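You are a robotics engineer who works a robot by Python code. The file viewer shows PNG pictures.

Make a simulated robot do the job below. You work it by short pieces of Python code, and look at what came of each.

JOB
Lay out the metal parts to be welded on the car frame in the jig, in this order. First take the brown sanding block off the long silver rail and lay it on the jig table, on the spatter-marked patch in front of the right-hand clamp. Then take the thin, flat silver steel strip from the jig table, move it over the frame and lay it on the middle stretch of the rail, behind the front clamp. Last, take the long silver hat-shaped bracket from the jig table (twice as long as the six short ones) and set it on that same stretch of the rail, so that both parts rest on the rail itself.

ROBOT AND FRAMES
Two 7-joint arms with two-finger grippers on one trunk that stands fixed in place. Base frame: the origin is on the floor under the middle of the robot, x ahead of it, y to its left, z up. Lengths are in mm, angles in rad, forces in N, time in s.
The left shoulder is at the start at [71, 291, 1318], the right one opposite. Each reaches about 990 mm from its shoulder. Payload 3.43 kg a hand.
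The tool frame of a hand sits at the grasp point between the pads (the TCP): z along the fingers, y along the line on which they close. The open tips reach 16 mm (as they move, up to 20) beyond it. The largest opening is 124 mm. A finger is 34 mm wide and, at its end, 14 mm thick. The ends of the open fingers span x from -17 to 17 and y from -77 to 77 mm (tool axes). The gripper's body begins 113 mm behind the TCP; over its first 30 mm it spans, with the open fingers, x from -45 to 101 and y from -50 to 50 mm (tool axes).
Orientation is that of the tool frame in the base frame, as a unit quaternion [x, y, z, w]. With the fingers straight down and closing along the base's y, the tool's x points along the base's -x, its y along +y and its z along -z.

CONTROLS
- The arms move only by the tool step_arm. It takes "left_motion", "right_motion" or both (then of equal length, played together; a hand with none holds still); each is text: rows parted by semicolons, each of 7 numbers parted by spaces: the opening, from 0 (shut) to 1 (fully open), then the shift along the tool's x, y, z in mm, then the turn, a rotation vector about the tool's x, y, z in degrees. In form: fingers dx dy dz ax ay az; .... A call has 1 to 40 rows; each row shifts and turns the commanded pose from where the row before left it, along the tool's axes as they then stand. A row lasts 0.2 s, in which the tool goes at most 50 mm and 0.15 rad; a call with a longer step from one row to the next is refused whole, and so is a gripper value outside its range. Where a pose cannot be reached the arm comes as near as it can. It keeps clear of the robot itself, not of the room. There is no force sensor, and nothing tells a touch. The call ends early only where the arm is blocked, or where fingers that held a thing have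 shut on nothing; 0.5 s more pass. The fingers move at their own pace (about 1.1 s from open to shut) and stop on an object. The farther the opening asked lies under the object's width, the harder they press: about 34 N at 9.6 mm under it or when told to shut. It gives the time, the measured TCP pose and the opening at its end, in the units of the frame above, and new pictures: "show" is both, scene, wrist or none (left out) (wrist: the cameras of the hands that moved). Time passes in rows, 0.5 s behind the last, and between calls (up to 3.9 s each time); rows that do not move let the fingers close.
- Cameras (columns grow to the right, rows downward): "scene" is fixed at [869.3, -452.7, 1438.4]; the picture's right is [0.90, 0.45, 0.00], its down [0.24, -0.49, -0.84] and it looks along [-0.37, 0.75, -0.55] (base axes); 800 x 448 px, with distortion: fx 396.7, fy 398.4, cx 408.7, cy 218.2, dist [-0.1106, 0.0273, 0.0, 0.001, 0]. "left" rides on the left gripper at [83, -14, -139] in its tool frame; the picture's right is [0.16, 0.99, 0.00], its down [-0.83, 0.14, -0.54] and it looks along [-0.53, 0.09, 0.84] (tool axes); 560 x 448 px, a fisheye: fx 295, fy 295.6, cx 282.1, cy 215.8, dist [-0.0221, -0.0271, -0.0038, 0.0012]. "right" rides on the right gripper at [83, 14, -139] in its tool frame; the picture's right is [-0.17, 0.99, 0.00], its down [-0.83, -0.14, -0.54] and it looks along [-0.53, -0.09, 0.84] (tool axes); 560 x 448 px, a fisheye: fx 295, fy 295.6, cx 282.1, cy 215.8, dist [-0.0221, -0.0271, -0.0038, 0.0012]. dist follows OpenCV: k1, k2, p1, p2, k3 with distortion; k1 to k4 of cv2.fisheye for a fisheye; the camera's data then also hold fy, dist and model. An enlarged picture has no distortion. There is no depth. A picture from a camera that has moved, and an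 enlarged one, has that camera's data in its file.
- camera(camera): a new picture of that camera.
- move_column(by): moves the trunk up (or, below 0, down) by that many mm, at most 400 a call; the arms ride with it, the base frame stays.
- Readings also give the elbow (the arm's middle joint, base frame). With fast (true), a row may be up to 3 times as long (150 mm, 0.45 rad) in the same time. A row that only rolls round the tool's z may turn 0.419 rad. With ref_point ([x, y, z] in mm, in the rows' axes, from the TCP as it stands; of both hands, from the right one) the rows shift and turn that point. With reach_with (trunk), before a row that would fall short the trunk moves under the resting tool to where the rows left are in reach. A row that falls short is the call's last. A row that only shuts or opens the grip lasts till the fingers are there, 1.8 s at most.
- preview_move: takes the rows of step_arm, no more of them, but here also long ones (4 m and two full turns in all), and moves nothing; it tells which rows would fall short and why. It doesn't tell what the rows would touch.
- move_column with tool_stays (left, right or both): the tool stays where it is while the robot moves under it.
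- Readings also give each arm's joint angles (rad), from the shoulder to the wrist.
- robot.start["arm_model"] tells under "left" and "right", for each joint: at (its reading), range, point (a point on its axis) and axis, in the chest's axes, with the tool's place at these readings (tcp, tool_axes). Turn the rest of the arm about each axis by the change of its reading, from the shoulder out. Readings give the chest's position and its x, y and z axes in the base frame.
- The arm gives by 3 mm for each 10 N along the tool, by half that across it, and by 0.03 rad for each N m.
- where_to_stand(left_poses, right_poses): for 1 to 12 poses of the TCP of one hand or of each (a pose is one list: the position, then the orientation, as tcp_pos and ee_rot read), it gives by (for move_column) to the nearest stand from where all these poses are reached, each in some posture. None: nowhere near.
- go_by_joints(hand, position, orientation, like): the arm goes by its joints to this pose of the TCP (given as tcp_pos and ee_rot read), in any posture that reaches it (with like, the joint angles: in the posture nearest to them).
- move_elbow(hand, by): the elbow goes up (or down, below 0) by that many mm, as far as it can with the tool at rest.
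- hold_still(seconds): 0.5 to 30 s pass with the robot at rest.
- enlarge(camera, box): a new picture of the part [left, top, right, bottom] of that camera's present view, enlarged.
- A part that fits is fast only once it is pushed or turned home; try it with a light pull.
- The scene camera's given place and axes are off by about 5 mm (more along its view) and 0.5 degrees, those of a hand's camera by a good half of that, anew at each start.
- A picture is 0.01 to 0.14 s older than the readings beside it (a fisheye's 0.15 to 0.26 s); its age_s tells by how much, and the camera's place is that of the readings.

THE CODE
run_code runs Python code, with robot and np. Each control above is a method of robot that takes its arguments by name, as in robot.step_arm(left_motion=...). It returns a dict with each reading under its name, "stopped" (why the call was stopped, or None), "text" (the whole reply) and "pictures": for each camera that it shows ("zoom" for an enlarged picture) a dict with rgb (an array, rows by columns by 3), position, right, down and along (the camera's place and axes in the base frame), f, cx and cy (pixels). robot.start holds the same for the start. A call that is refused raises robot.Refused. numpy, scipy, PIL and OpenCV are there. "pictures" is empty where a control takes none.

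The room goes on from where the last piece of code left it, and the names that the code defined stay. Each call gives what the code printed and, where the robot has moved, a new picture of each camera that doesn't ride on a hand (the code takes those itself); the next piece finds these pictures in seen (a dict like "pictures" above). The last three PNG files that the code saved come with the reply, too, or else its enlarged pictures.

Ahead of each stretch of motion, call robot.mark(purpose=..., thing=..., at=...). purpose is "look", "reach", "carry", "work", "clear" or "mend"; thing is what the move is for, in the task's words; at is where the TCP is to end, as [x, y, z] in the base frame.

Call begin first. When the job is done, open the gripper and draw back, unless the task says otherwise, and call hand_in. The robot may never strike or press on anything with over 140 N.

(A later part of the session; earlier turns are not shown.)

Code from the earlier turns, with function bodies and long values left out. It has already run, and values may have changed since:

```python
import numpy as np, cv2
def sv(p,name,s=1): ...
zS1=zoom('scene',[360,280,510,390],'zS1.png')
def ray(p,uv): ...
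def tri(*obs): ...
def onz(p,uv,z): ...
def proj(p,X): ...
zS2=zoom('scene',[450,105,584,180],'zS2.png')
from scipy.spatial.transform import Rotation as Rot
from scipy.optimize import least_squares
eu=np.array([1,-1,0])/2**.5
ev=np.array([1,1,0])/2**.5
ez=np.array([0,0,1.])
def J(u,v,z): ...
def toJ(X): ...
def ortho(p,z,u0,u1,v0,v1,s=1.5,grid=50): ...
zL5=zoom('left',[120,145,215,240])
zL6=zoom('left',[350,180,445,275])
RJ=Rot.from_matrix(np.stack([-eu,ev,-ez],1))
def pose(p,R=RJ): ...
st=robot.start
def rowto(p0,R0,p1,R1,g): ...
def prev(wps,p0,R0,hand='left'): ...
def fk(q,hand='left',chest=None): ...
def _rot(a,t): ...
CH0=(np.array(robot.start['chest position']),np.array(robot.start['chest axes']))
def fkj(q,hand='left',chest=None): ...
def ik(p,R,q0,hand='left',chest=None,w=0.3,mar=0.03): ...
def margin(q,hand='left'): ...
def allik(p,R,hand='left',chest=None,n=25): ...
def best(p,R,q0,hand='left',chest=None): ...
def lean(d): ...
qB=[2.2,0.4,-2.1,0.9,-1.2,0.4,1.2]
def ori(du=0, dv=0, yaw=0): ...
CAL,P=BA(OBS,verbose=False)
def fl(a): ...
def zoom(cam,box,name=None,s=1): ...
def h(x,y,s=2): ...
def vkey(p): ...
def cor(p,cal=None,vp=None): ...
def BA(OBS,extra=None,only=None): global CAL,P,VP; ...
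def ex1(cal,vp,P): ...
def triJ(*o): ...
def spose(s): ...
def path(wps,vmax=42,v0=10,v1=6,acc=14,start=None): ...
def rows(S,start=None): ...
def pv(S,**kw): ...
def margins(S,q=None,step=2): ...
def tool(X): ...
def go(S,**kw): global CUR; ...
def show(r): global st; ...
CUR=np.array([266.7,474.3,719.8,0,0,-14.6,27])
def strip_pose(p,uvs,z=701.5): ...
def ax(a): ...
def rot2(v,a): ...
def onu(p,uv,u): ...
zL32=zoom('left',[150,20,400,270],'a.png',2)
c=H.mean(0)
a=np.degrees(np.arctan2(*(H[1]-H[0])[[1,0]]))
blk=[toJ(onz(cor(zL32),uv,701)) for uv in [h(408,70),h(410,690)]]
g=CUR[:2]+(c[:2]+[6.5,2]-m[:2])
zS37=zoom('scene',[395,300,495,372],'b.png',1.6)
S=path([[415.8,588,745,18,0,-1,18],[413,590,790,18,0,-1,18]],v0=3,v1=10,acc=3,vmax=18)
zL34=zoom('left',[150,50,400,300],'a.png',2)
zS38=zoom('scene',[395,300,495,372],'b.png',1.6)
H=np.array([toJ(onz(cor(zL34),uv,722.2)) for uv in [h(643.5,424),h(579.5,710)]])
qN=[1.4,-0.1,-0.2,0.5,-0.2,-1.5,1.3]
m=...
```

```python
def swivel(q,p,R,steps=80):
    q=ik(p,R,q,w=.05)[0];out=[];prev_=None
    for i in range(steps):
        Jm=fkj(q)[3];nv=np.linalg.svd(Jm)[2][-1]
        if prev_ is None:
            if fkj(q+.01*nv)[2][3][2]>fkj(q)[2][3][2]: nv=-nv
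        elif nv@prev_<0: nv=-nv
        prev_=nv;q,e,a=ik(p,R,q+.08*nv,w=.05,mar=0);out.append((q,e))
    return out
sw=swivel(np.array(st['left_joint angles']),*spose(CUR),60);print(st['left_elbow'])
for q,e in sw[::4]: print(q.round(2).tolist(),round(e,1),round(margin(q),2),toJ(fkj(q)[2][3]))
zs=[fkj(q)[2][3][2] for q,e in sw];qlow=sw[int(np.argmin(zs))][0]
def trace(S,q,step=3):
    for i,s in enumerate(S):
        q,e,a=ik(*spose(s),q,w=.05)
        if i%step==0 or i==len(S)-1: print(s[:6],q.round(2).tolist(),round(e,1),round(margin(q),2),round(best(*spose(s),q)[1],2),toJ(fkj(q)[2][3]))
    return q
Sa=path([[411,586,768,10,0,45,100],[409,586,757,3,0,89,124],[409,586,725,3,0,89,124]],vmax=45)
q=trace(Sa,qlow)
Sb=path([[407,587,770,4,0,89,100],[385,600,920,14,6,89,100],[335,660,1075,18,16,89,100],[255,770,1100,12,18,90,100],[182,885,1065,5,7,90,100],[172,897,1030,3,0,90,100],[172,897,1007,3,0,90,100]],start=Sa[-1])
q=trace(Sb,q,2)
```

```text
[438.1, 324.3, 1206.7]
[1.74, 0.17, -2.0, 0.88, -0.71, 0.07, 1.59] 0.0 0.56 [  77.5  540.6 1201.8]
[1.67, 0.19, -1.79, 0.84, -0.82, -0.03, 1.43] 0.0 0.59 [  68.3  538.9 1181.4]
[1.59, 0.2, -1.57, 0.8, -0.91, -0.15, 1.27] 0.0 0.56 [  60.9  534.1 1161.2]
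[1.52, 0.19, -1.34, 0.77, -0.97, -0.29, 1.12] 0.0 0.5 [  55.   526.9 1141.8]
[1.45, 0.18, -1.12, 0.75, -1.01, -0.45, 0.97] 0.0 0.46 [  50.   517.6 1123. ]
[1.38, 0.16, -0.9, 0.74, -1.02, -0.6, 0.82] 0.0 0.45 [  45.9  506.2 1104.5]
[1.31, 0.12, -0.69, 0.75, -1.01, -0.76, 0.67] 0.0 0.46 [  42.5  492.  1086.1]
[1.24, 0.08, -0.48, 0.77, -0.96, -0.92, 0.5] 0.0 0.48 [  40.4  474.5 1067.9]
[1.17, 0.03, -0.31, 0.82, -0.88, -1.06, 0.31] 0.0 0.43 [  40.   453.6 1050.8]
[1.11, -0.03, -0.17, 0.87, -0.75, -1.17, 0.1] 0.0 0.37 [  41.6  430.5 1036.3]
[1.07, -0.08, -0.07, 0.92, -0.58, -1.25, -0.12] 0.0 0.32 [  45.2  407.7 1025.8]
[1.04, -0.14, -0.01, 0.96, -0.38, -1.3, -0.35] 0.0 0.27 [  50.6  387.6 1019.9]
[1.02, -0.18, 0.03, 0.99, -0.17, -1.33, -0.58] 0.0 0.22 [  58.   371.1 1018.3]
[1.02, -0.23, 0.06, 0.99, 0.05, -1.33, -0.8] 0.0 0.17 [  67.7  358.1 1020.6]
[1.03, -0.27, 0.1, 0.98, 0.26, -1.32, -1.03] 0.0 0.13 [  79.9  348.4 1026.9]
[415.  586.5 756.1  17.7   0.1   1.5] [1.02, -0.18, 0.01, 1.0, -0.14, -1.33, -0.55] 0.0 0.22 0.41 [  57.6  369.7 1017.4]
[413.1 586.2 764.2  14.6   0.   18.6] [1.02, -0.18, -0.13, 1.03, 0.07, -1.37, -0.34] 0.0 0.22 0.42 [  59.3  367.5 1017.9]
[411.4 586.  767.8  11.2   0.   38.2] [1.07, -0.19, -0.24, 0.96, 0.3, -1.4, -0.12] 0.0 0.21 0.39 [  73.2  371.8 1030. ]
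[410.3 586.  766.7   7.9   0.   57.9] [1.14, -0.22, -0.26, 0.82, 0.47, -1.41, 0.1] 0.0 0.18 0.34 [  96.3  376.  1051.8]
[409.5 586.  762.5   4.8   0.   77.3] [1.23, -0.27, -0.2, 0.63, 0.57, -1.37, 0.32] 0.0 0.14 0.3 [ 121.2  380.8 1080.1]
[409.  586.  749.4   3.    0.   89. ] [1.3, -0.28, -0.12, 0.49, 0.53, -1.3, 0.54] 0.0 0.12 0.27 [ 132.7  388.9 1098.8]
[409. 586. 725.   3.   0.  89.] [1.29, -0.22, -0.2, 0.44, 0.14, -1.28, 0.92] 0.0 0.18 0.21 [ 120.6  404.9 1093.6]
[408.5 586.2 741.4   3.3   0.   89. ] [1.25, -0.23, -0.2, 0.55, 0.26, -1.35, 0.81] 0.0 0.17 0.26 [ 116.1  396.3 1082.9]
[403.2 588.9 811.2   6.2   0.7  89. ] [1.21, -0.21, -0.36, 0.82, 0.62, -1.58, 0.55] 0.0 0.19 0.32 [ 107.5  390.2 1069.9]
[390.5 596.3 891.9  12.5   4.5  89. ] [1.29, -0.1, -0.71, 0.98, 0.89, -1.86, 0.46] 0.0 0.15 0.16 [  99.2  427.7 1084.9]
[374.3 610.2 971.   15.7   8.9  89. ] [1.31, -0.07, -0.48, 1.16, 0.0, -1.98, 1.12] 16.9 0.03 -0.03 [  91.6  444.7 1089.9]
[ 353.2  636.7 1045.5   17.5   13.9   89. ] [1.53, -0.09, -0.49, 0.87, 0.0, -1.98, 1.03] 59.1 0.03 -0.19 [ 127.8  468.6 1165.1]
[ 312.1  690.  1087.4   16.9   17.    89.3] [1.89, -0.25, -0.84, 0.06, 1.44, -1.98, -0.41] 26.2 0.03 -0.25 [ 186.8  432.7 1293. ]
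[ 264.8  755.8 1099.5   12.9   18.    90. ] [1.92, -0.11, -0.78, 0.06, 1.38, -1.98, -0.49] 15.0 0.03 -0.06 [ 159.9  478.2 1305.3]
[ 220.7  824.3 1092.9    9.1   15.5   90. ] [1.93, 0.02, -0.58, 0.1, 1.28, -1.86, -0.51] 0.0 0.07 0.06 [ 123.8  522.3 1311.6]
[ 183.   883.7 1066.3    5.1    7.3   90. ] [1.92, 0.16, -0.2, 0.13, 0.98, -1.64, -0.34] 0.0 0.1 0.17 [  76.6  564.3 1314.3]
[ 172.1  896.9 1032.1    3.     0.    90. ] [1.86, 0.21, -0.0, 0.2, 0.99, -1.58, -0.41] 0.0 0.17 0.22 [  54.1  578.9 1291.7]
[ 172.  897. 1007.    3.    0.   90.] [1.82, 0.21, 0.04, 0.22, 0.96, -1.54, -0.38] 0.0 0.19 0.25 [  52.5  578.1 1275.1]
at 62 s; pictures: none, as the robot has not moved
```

```python
Rcur=spose(CUR)[1]
def ori(du=0,dv=0,yaw=0):
    return Rot.from_rotvec(eu*np.radians(dv))*Rot.from_rotvec(-ev*np.radians(du))*Rot.from_rotvec(ez*np.radians(yaw))*RJ
CUR[3:6]=least_squares(lambda x:(ori(*x).inv()*Rcur).as_rotvec(),CUR[3:6]).x;print(CUR,toJ(ori(10,20,-90).apply([0,0,10])))
# pad edge at full opening, in the tool frame (start pictures)
Rs=Rot.from_quat(robot.start['left_ee_rot']);ps=np.array(robot.start['left_tcp_pos'])
def ontoolx(p,uv,x):
    o,d=ray(cor(p),uv);o=Rs.inv().apply(o-ps);d=Rs.inv().apply(d);return o+d*(x-o[0])/d[0]
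for p,a_,b_ in [(zL5,h(422,378,1.3),h(443,232,1.3)),(zL6,h(1046-728,343,1.3),h(1029-728,195,1.3))]:
    A_,B_=ontoolx(p,a_,12),ontoolx(p,b_,12);print(A_,B_,np.degrees(np.arctan2(abs(B_[1])-abs(A_[1]),B_[2]-A_[2])))
Hs=np.array([toJ(onz(cor(zS37),uv,722.2)) for uv in [h(682,304,1.6),h(784,507,1.6)]]);print(Hs,Hs.mean(0),toJ(onz(cor(zS38),h(783,506,1.6),722.2)))
for b in (12,15,18):
    print(b,[round(best(*spose(s),[2,.3,-2.1,.8,-1,.4,0])[1],2) for s in ([409.5,598,725.5,0,b,-91],[172,909,1007,0,b,-90],[172,909,1045,0,b,-90])])
S=path([[414.5,589,776,16,6,-20,50],[412,594,783,9,13,-58,105],[409.5,598,768,0,16,-91,124],[409.5,598,752,0,16,-91,124]],v0=10,v1=6,acc=12,vmax=48)
print(S);margins(S);pv(np.vstack([S,[409.5,598,725.5,0,16,-91,124]]))
```

```text
[415.3 586.5 754.4  18.2  -0.2  -0.9  18. ] [ 1.7  3.4 -9.3]
[ 12.  -56.4 -24.2] [ 12.  -62.8   0.1] 14.692803189786918
[ 12.   55.6 -25.4] [12.  62.9 -0.5] 16.48753434568216
[[378.  588.1 722.2]
 [439.9 586.7 722.2]] [408.9 587.4 722.2] [439.5 586.6 722.2]
12 [np.float64(-0.35), np.float64(0.24), np.float64(0.22)]
15 [np.float64(-0.31), np.float64(0.32), np.float64(0.28)]
18 [np.float64(-0.27), np.float64(0.34), np.float64(0.3)]
[[415.2 586.8 761.8  18.    0.6  -3.   21.6]
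 [415.1 587.3 766.7  17.6   1.9  -6.8  28.1]
 [414.8 588.  771.3  16.9   3.7 -12.3  37.3]
 [414.5 588.9 775.4  16.1   5.7 -19.   48.3]
 [414.2 589.8 778.   15.1   7.3 -25.8  59.5]
 [413.7 590.7 779.5  13.9   8.7 -32.7  70.5]
 [413.3 591.6 780.8  12.6  10.  -39.6  81.2]
 [412.8 592.5 781.9  11.3  11.3 -46.5  91.3]
 [412.3 593.4 782.7  10.   12.4 -53.4 100.4]
 [411.8 594.3 782.9   8.4  13.3 -60.3 106.7]
 [411.3 595.1 781.9   6.7  14.  -67.2 111.3]
 [410.9 595.9 780.2   5.1  14.5 -73.4 115. ]
 [410.4 596.5 778.1   3.6  15.  -78.8 118. ]
 [410.1 597.1 775.7   2.3  15.4 -83.4 120.4]
 [409.8 597.5 773.2   1.2  15.7 -87.1 122.2]
 [409.6 597.9 770.4   0.3  15.9 -90.  123.6]
 [409.5 598.  760.6   0.   16.  -91.  124. ]
 [409.5 598.  752.    0.   16.  -91.  124. ]]
[np.float64(0.45), np.float64(0.47), np.float64(0.48), np.float64(0.46), np.float64(0.44), np.float64(0.39), np.float64(0.32), np.float64(0.24), np.float64(0.15), np.float64(0.11)]
19 every row is in reach
at 62 s; pictures: scene
```

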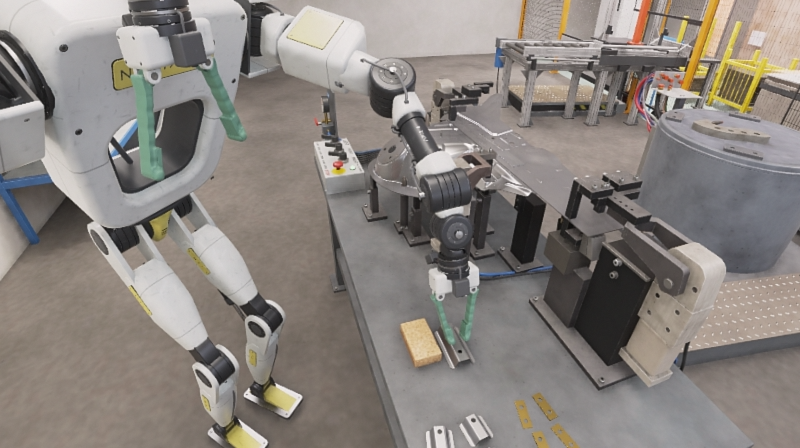

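```python
for dz in (-40,-70,-100,-130):
    ch=(CH0[0]+[0,0,dz],CH0[1])
    for b in (15,18,21):
        o=[best(*spose(s),[2,.3,-2.1,.8,-1,.4,0],chest=ch) for s in ([409,599,725.5,0,b,-91],[172,909,1007,0,b,-90],[172,909,1045,0,b,-90],[260,760,1110,0,b,-90])]
        print(dz,b,[(round(float(x[1]),2),round(float(x[0][3]),2)) for x in o])
print(robot.where_to_stand(left_poses=[pose(*spose(s)) for s in ([409,599,725.5,0,18,-91],[172,909,1007,0,18,-90])])['text'])
```

```text
-40 15 [(0.17, 0.43), (0.28, 0.69), (0.24, 0.67), (0.23, 1.2)]
-40 18 [(0.18, 0.41), (0.3, 0.82), (0.27, 0.8), (0.23, 1.25)]
-40 21 [(0.19, 0.41), (0.32, 0.92), (0.29, 0.91), (0.24, 1.31)]
-70 15 [(0.25, 0.53), (0.24, 0.67), (0.2, 0.62), (0.2, 1.16)]
-70 18 [(0.26, 0.55), (0.27, 0.81), (0.23, 0.78), (0.21, 1.22)]
-70 21 [(0.27, 0.57), (0.29, 0.91), (0.26, 0.89), (0.22, 1.28)]
-100 15 [(0.3, 0.65), (0.21, 0.64), (0.15, 0.54), (0.18, 1.12)]
-100 18 [(0.3, 0.69), (0.24, 0.79), (0.2, 0.73), (0.19, 1.18)]
-100 21 [(0.29, 0.72), (0.27, 0.9), (0.23, 0.86), (0.2, 1.24)]
-130 15 [(0.32, 0.78), (0.17, 0.57), (0.03, 0.39), (0.14, 1.05)]
-130 18 [(0.31, 0.82), (0.21, 0.75), (0.16, 0.66), (0.16, 1.13)]
-130 21 [(0.3, 0.84), (0.24, 0.87), (0.2, 0.81), (0.17, 1.19)]
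by: -200.0
at 62 s; pictures: scene
```

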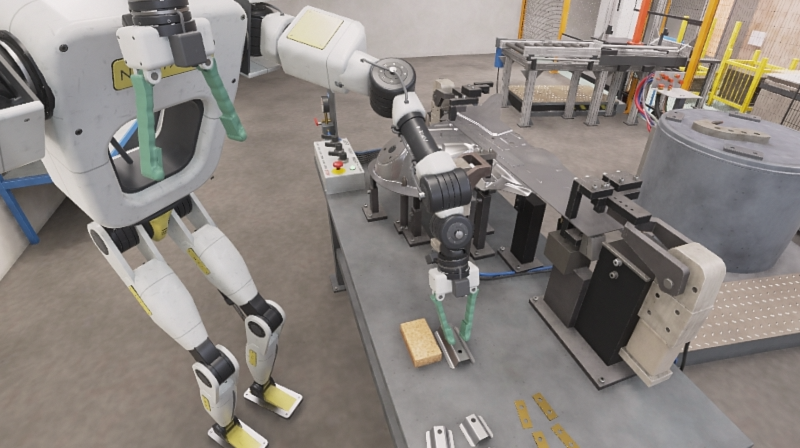

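```python
robot.mark(purpose='mend',thing='long silver hat-shaped bracket',at=fl(J(409,599,726)))
r=robot.move_column(by=-90,tool_stays='left');show(r);print(r['text'])
CH0=(np.array(st['chest position']),np.array(st['chest axes']))
print(toJ(fkj(np.array(st['left_joint angles']))[0]))
for b in (0,6,9,12,15,18):
    o=[best(*spose(s),[2,.3,-2.1,.8,-1,.4,0]) for s in ([409,599,725.5,0,b,-91],[172,909,1007,0,b,-90],[172,900,1007,0,b,-90],[172,909,1035,0,b,-90],[260,760,1110,0,b,-90])]
    print(b,[(round(float(x[1]),2),round(float(x[0][3]),2)) for x in o])
```

```text
t 64.0 J [415.5 587.6 754.6] [18.2 -0.3 -1.1] gap 17.6 q [2.026, 0.298, -1.969, 1.22, -0.822, 0.003, 1.731] chest [72.5, 0.4, 1238.7] stopped None
clock: 64.0
left_tcp_pos: [709.3, 121.7, 754.6]
left_ee_rot: [0.386, 0.909, -0.062, 0.146]
left_finger_gap: 17.6
left_joint angles: [2.026, 0.298, -1.969, 1.22, -0.822, 0.003, 1.731]
left_elbow: [463.7, 376.5, 1175.5]
right_tcp_pos: [396.2, -150.9, 1148.7]
right_ee_rot: [0.0, 1.0, 0.002, 0.002]
right_finger_gap: 123.9
right_joint angles: [2.822, 0.478, -1.534, 2.215, -1.459, 0.703, -2.922]
right_elbow: [360.5, -437.1, 1457.3]
trunk travel left (down, up): [-383.0, 208.0]
chest position: [72.5, 0.4, 1238.7]
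chest axes: [[0.85, 0.0, -0.5268], [0.0, 1.0, -0.0001], [0.5268, 0.0001, 0.85]]
[415.5 587.7 755.6]
0 [(0.29, 0.61), (-0.44, 0.45), (-0.38, 0.49), (-0.5, 0.47), (0.07, 0.84)]
6 [(0.34, 0.71), (-0.13, 0.43), (0.02, 0.42), (-0.23, 0.44), (0.15, 1.04)]
9 [(0.35, 0.73), (0.15, 0.51), (0.18, 0.66), (0.04, 0.41), (0.17, 1.12)]
12 [(0.35, 0.78), (0.21, 0.72), (0.22, 0.81), (0.17, 0.68), (0.18, 1.19)]
15 [(0.34, 0.81), (0.24, 0.86), (0.24, 0.93), (0.21, 0.83), (0.18, 1.24)]
18 [(0.33, 0.84), (0.26, 0.96), (0.26, 1.02), (0.23, 0.94), (0.17, 1.3)]
at 64 s; pictures: scene
```

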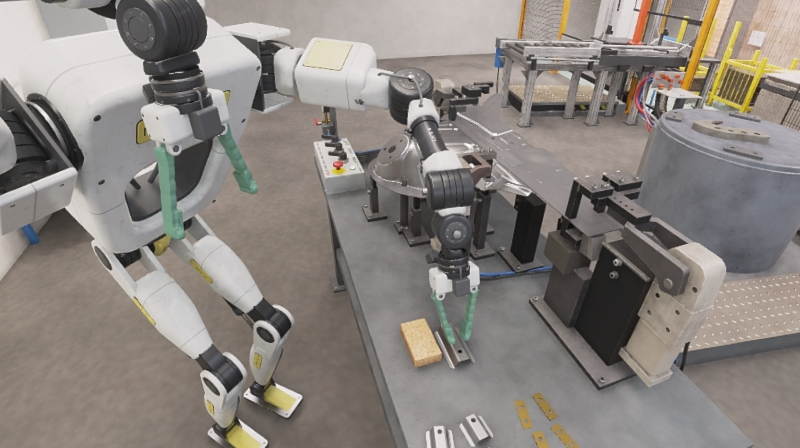

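```python
S=path([[414.5,587,770,14,0,-22,50],[411.5,587,774,6,0,-60,110],[409,587,762,0,0,-91.2,124],[409,587,748,0,0,-91.2,124]],v0=14,v1=5,acc=14,vmax=52)
margins(S);pv(np.vstack([S,[409,587,722,0,0,-91.2,124]]))
robot.mark(purpose='mend',thing='long silver hat-shaped bracket',at=fl(J(409,587,722)))
r=go(S)
zL35=zoom('left',[140,50,420,330],'a.png',2)
zS39=zoom('scene',[395,300,495,372],'b.png',1.6)
zR14=zoom('right',[370,160,490,280],'c.png',1.6)
```

```text
[np.float64(0.59), np.float64(0.58), np.float64(0.54), np.float64(0.5), np.float64(0.46), np.float64(0.42), np.float64(0.4), np.float64(0.37), np.float64(0.36)]
17 every row is in reach
t 67.5 J [407.2 587.9 747.9] [ -0.1  -0.2 -91.3] gap 120.9 q [2.049, -0.051, -2.227, 0.735, -1.047, 0.415, 0.115] chest [71.0, -0.1, 1238.1] stopped None
cmd [409.  587.  748.    0.    0.  -91.2 124. ]
at 68 s; pictures: scene, a.png, b.png, c.png
```

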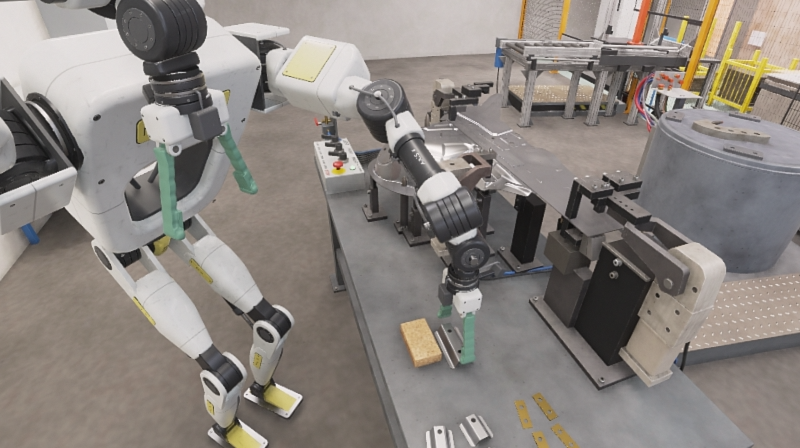

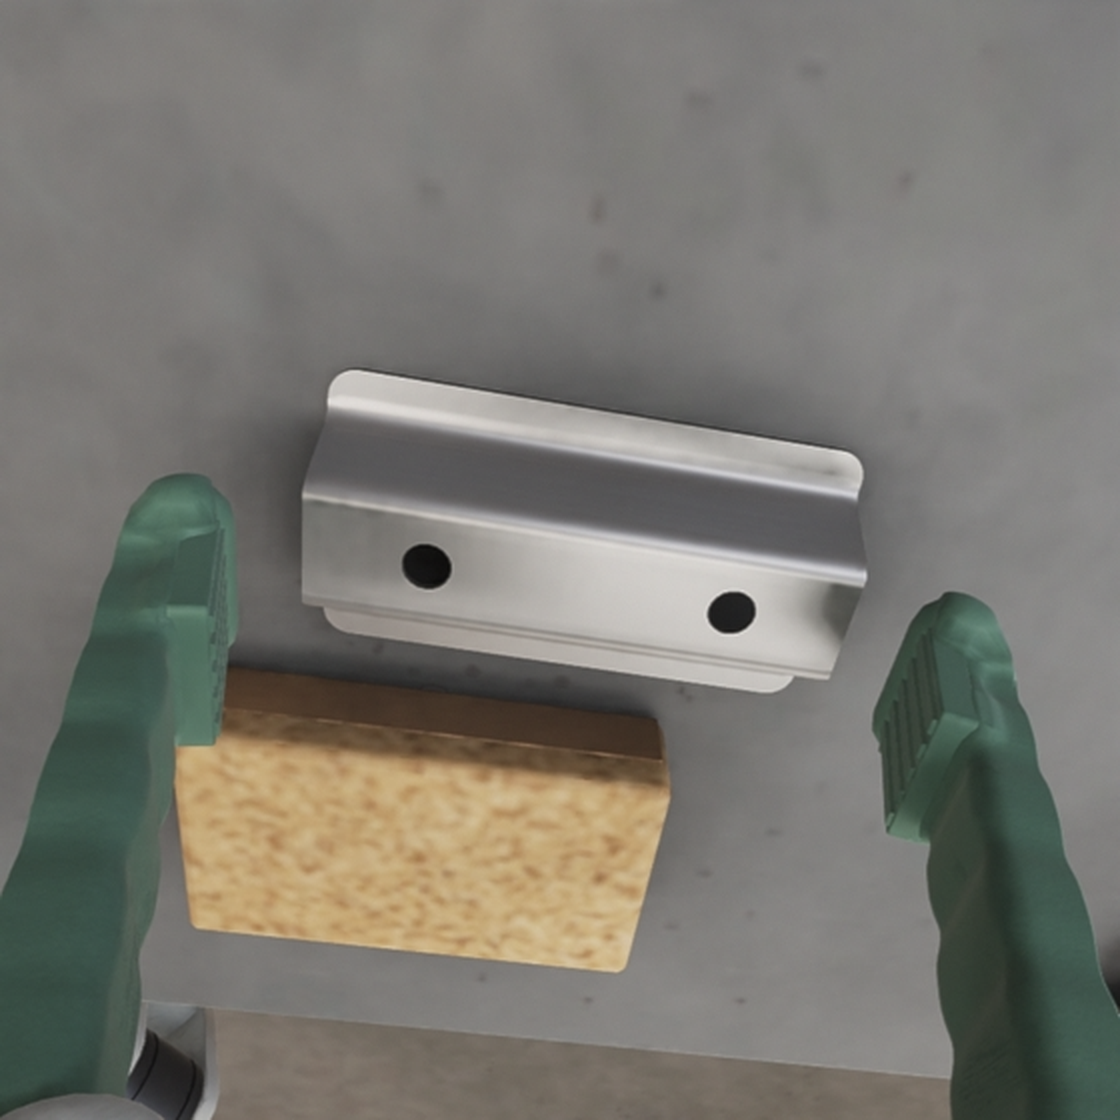

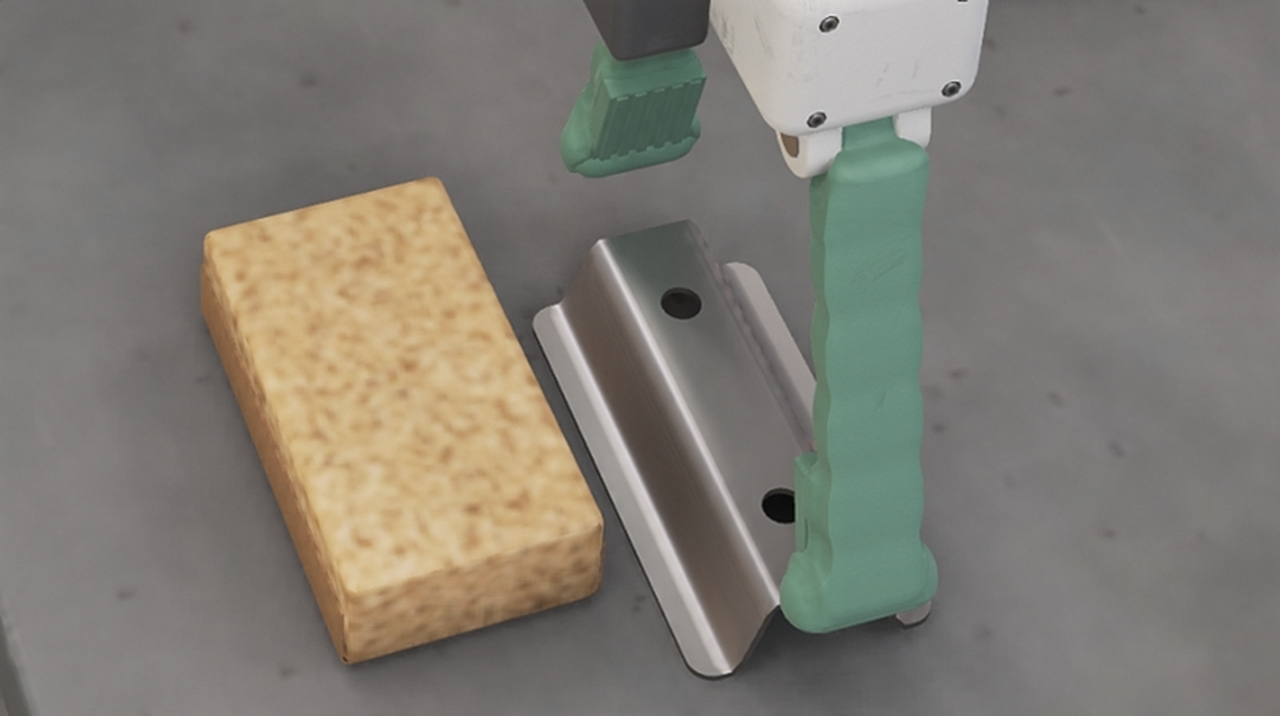

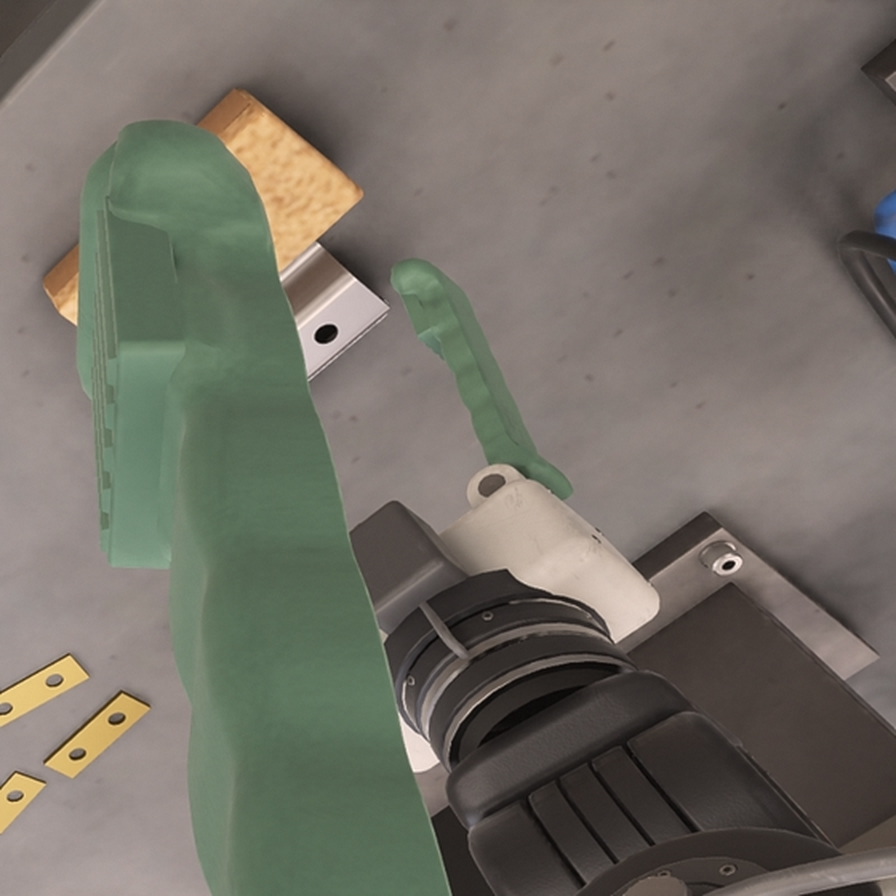

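```python
H=np.array([toJ(onz(cor(zL35),uv,722.2)) for uv in [h(426.5,566.5),h(731.5,612)]]);c=H.mean(0);a=np.degrees(np.arctan2(*(H[1]-H[0])[[1,0]]))
m=toJ(np.array(st['left_tcp_pos']));g=CUR[:2]+(c[:2]-m[:2]);print(H,c,a,m,g)
assert np.abs(g-CUR[:2]).max()<5 and abs(a+1.2)<1.5
S=np.array([[*g,z,0,0,a-90,124] for z in (744,738,731,726,723,722)])
S=np.vstack([S,[*g,722,0,0,a-90,96]])
robot.mark(purpose='reach',thing='long silver hat-shaped bracket',at=fl(J(*S[-1,:3])))
r=go(S)
zL36=zoom('left',[140,70,420,350],'a.png',2)
zS40=zoom('scene',[395,300,495,372],'b.png',1.6)
zR15=zoom('right',[400,180,450,230],'c.png',1.6)
```

```text
[[379.6 587.7 722.2]
 [441.3 586.6 722.2]] [410.5 587.1 722.2] -1.0640902786095259 [407.2 587.9 747.9] [412.3 586.2]
t 69.5 J [411.9 586.3 722.7] [ -0.2  -0.3 -90.7] gap 111.6 q [1.988, -0.101, -2.271, 0.62, -1.019, 0.452, 0.098] chest [70.9, -0.1, 1238.1] stopped None
cmd [412.3 586.2 722.    0.    0.  -91.1  96. ]
at 70 s; pictures: scene, a.png, b.png, c.png
```

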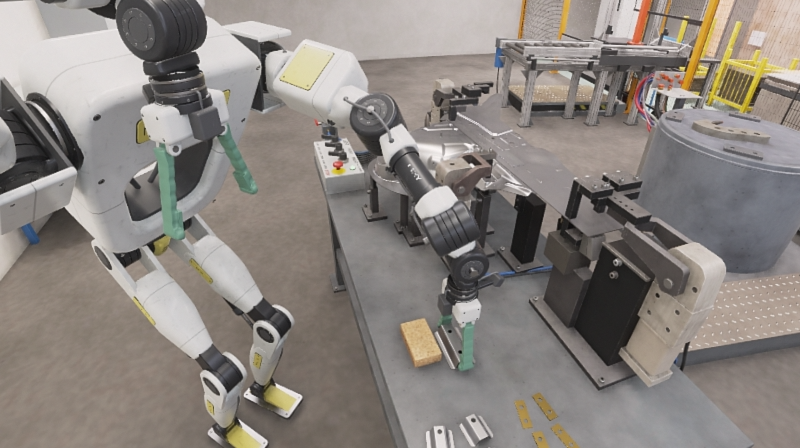

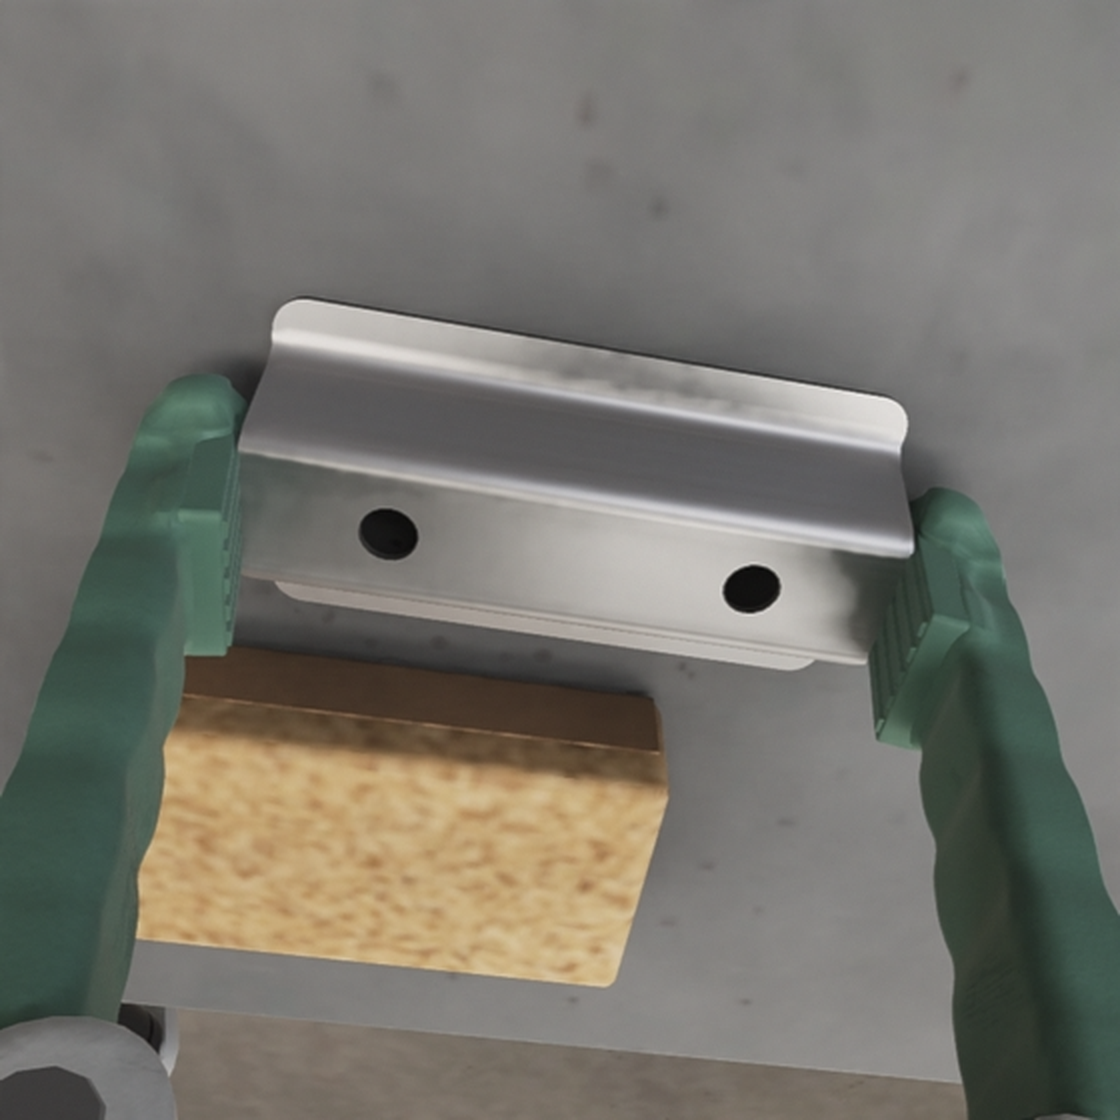

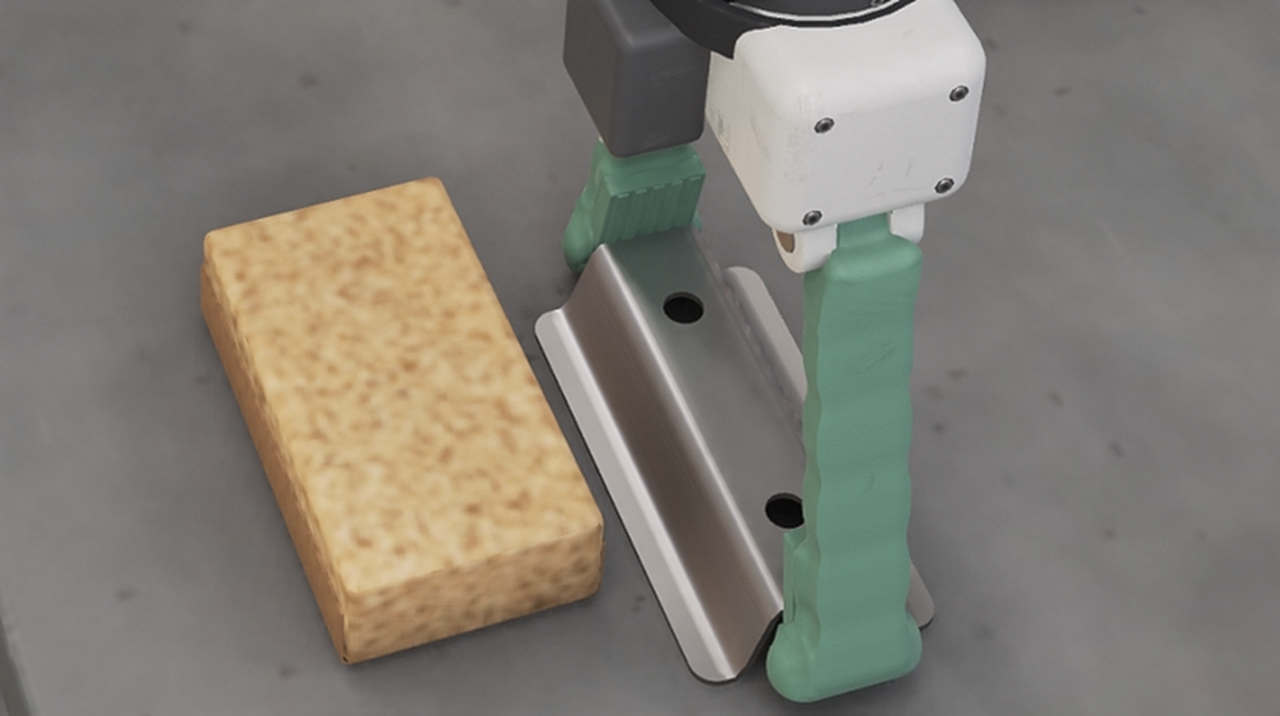

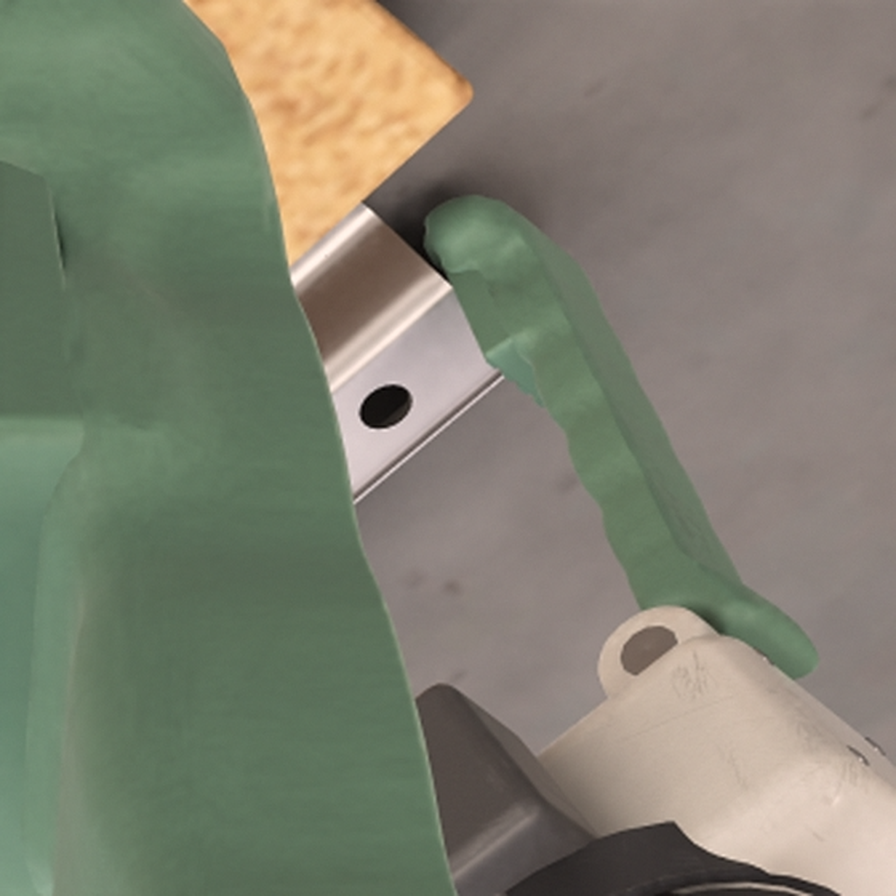

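```python
robot.mark(purpose='carry',thing='long silver hat-shaped bracket',at=fl(J(173,897,1006)))
S=np.array([[CUR[0]-du,CUR[1],z,0,0,CUR[5],96] for du,z in ((0,724),(0,728),(0.3,734),(.8,741),(1.5,748))])
r=go(S)
zL37=zoom('left',[140,70,420,350],'a.png',2)
zS41=zoom('scene',[395,300,495,372],'b.png',1.6)
if not r['stopped']:
    S=path([[392,590,900,0,3,-91,96],[335,640,1070,0,8,-90.5,96],[260,760,1108,0,14,-90,96],[185,882,1075,0,15,-90,96],[174,897,1032,0,11,-90,96]],v0=6,v1=3,acc=4,vmax=34)
    margins(np.vstack([S,[174,897,1006,0,9,-90,96]]),step=3);pv(np.vstack([S,[174,897,1006,0,9,-90,96]]))
```

```text
t 70.9 J [410.1 586.8 747.2] [ -0.2  -0.3 -90.7] gap 111.6 q [2.044, -0.058, -2.22, 0.717, -1.054, 0.414, 0.112] chest [71.0, -0.0, 1238.1] stopped None
cmd [410.8 586.2 748.    0.    0.  -91.1  96. ]
[np.float64(0.36), np.float64(0.38), np.float64(0.36), np.float64(0.33), np.float64(0.25), np.float64(0.19), np.float64(0.19), np.float64(0.17), np.float64(0.18), np.float64(0.18), np.float64(0.18), np.float64(0.18)]
32 every row is in reach
at 71 s; pictures: scene, a.png, b.png
```

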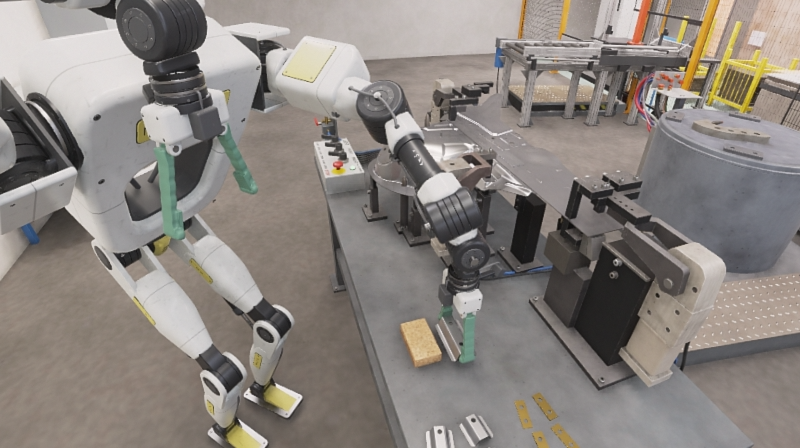

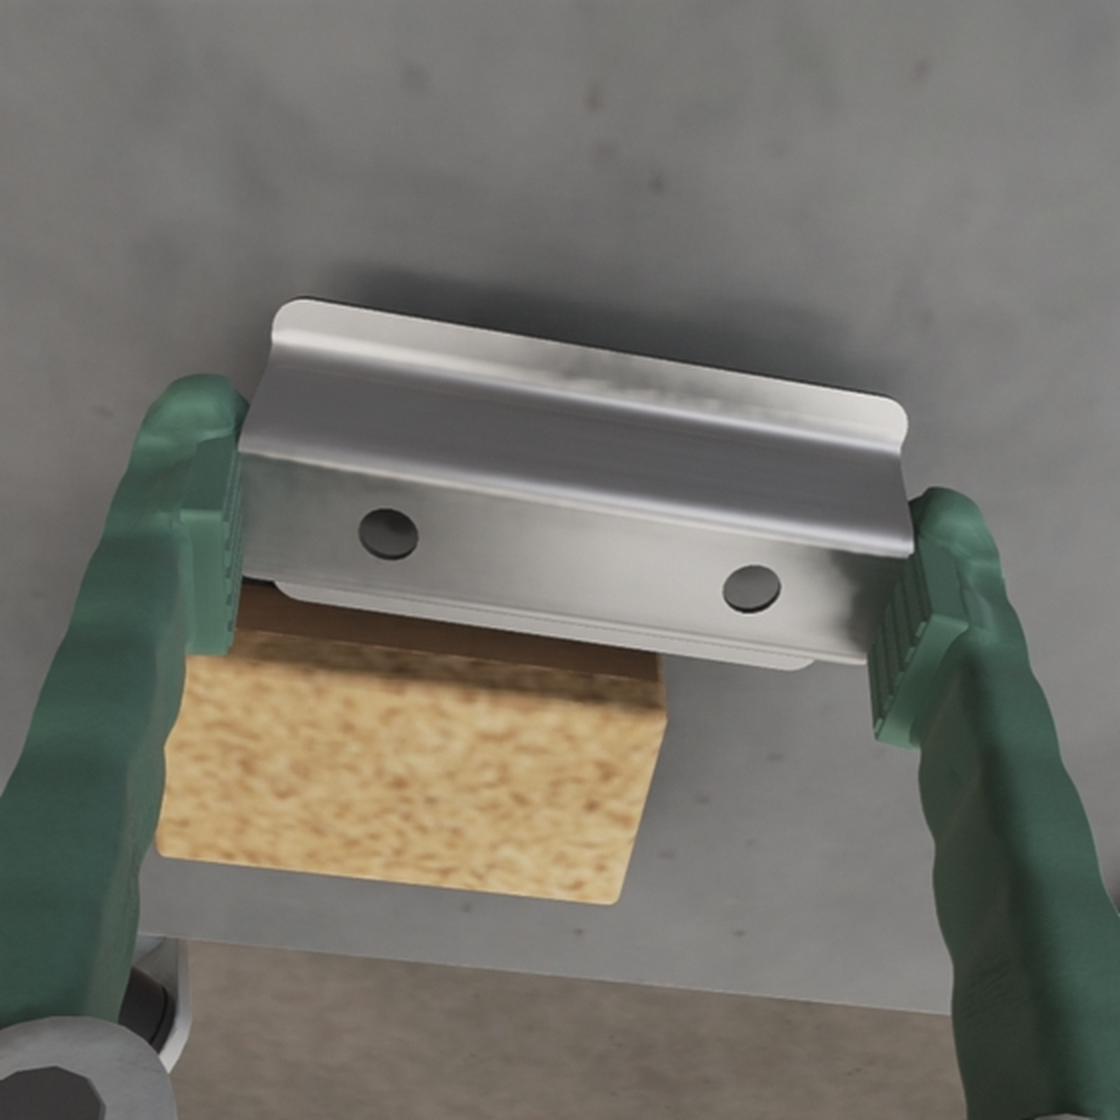

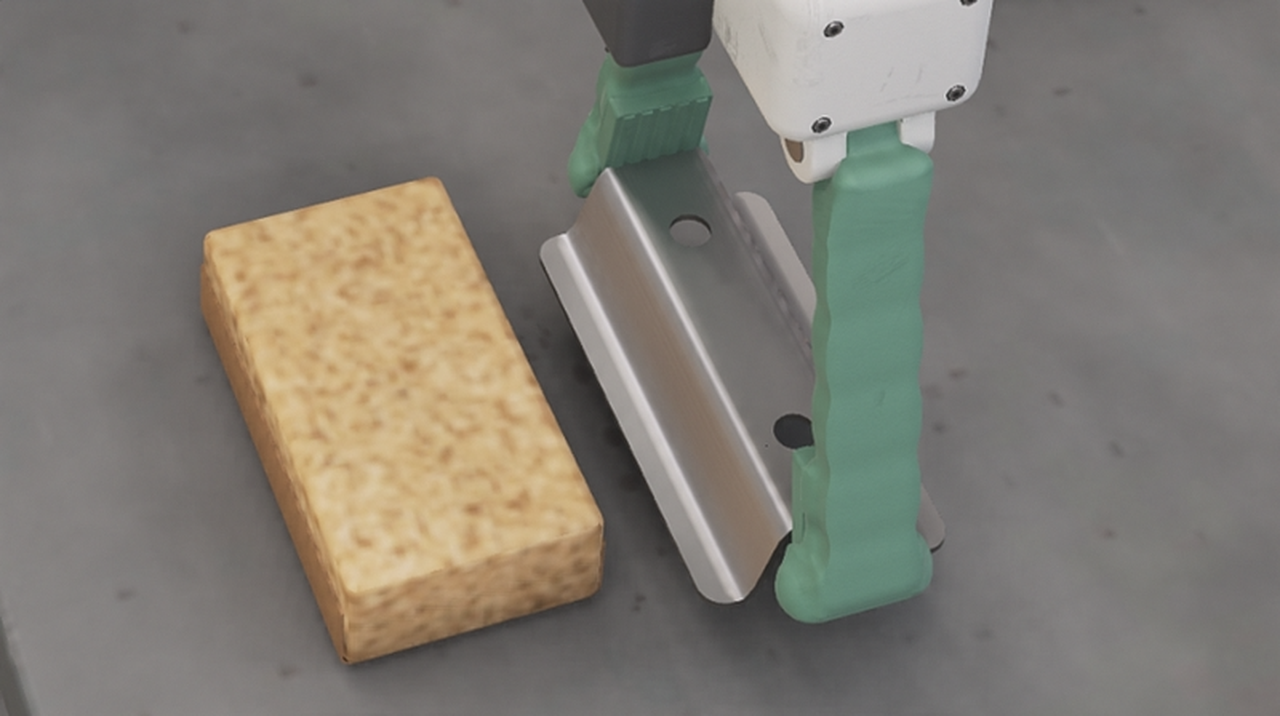

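```python
robot.mark(purpose='carry',thing='long silver hat-shaped bracket',at=fl(J(173,897,1006)))
r=go(S)
zL38=zoom('left',[140,70,420,350],'a.png',2)
zS42=zoom('scene',[480,130,590,192],'b.png',1.6)
zS43=zoom('scene',[390,310,490,375],'c.png',1.5)
```

```text
t 77.5 J [ 174.   897.  1030.8] [  0.1  11.3 -90.1] gap 111.6 q [2.553, 0.435, -2.477, 0.801, -1.215, 0.59, -0.435] chest [70.9, 0.1, 1238.2] stopped None
cmd [ 174.  897. 1032.    0.   11.  -90.   96.]
at 78 s; pictures: scene, a.png, b.png, c.png
```

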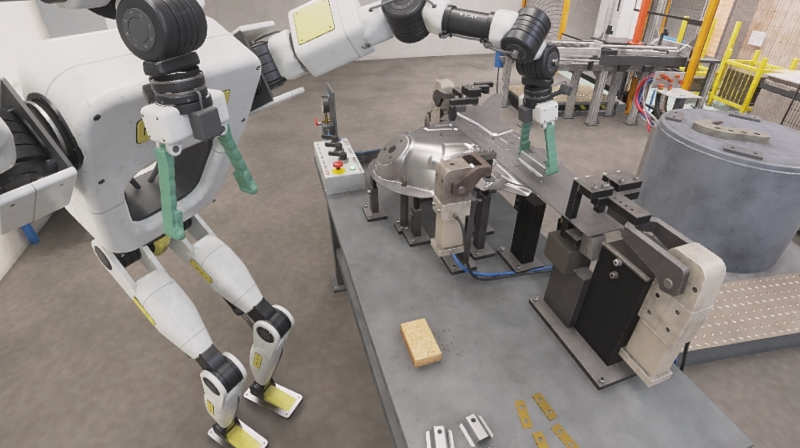

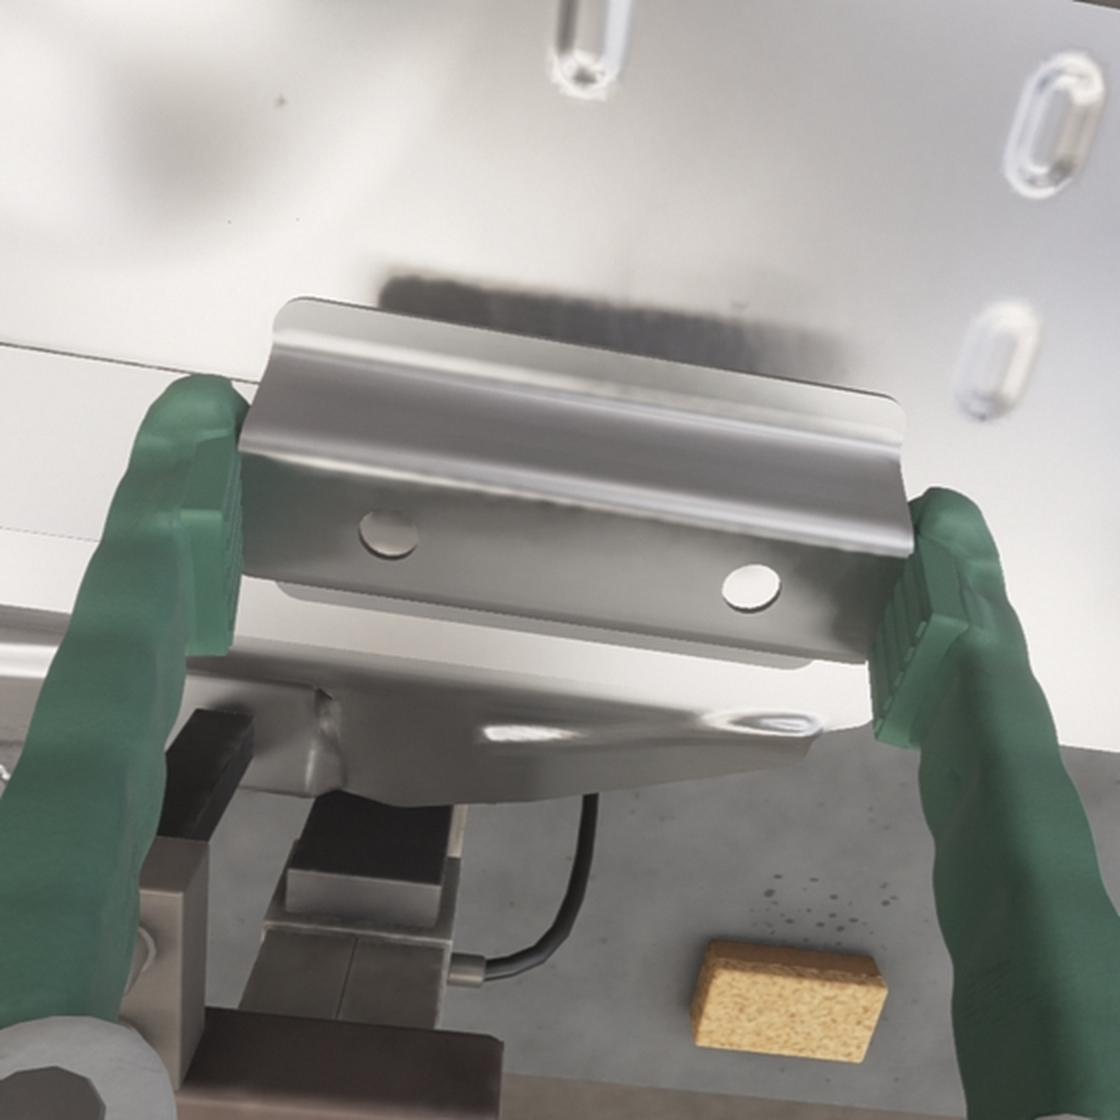

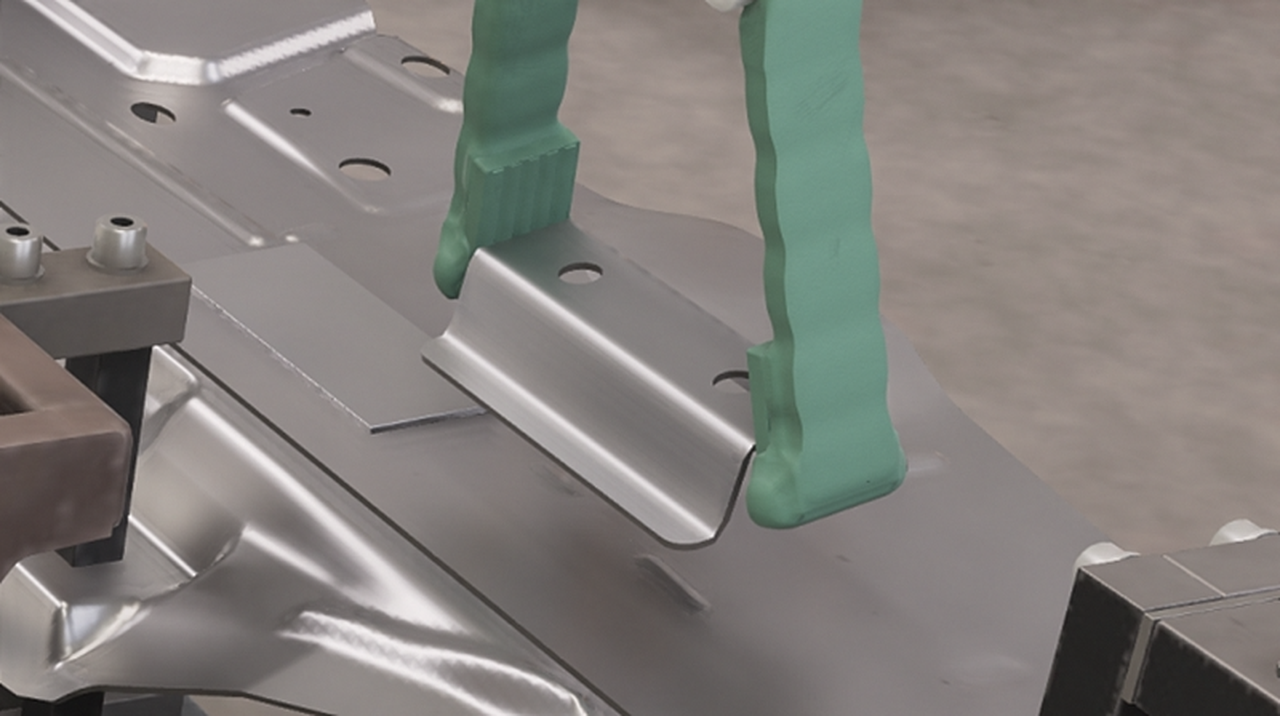

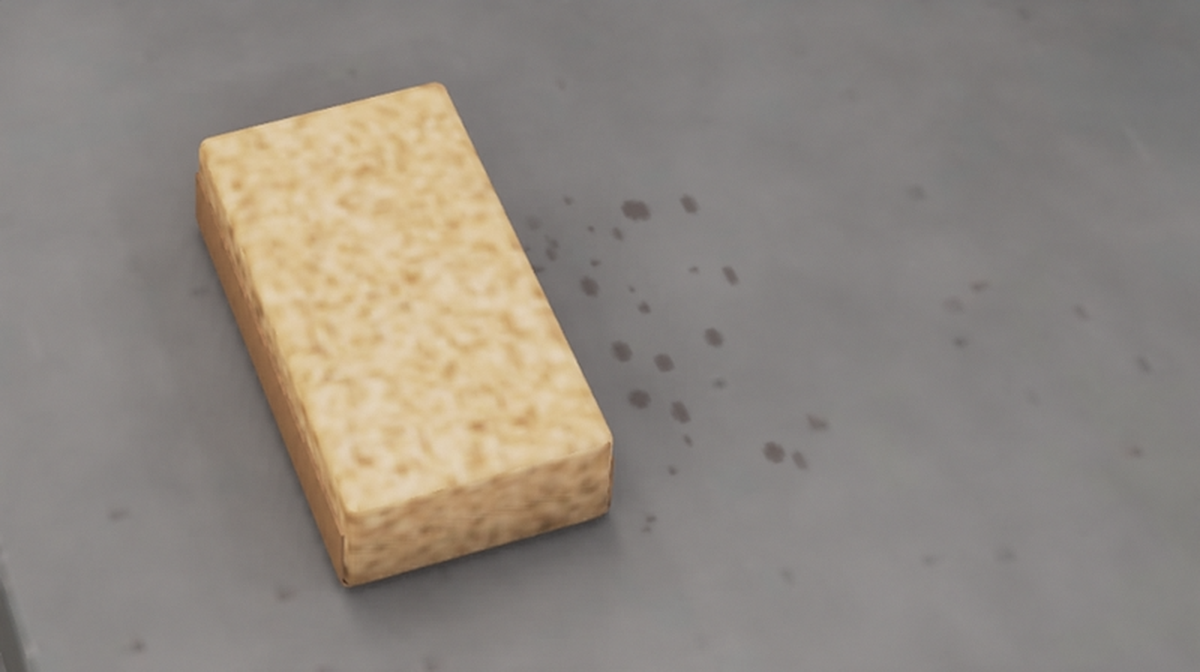

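```python
X,e=tri((cor(zL38),h(388,533)),(cor(zS42),h(581,273,1.6)));print(toJ(X),tool(X),e)
print('rail dots',toJ(onz(cor(zL38),h(280,101),985.4)),toJ(P['dot']),triJ((zL38,h(280,101)),(zS2,(531,337))))
def lowest(s):
    p,R=spose(s);return [toJ(p+R.apply([x,0,22.7])) for x in (-29.5,30.5)]
for b in (9,8,7,6):
    s=[174,895,1008,0,b,-90];print(b,lowest(s),round(best(*spose(s),st['left_joint angles'])[1],2))
sv(np.hstack([ortho(p,700,300,480,460,630,3.3,20) for p in (zS1,zS43)]),'o1.png')
```

```text
[ 143.1  898.  1032.8] [  1.3 -30.9  -1.8] [0.0, 0.0]
rail dots [110.3 962.2 985.4] [109.5 962.1 985.4] (array([110. , 962. , 985.4]), [0.3, 0.3])
9 [array([174. , 869.4, 981. ]), array([174. , 928.7, 990.4])] 0.18
8 [array([174. , 868.9, 981.4]), array([174. , 928.4, 989.8])] 0.17
7 [array([174. , 868.5, 981.9]), array([174. , 928. , 989.2])] 0.14
6 [array([174. , 868. , 982.3]), array([174. , 927.7, 988.6])] 0.09
at 78 s; pictures: o1.png
```

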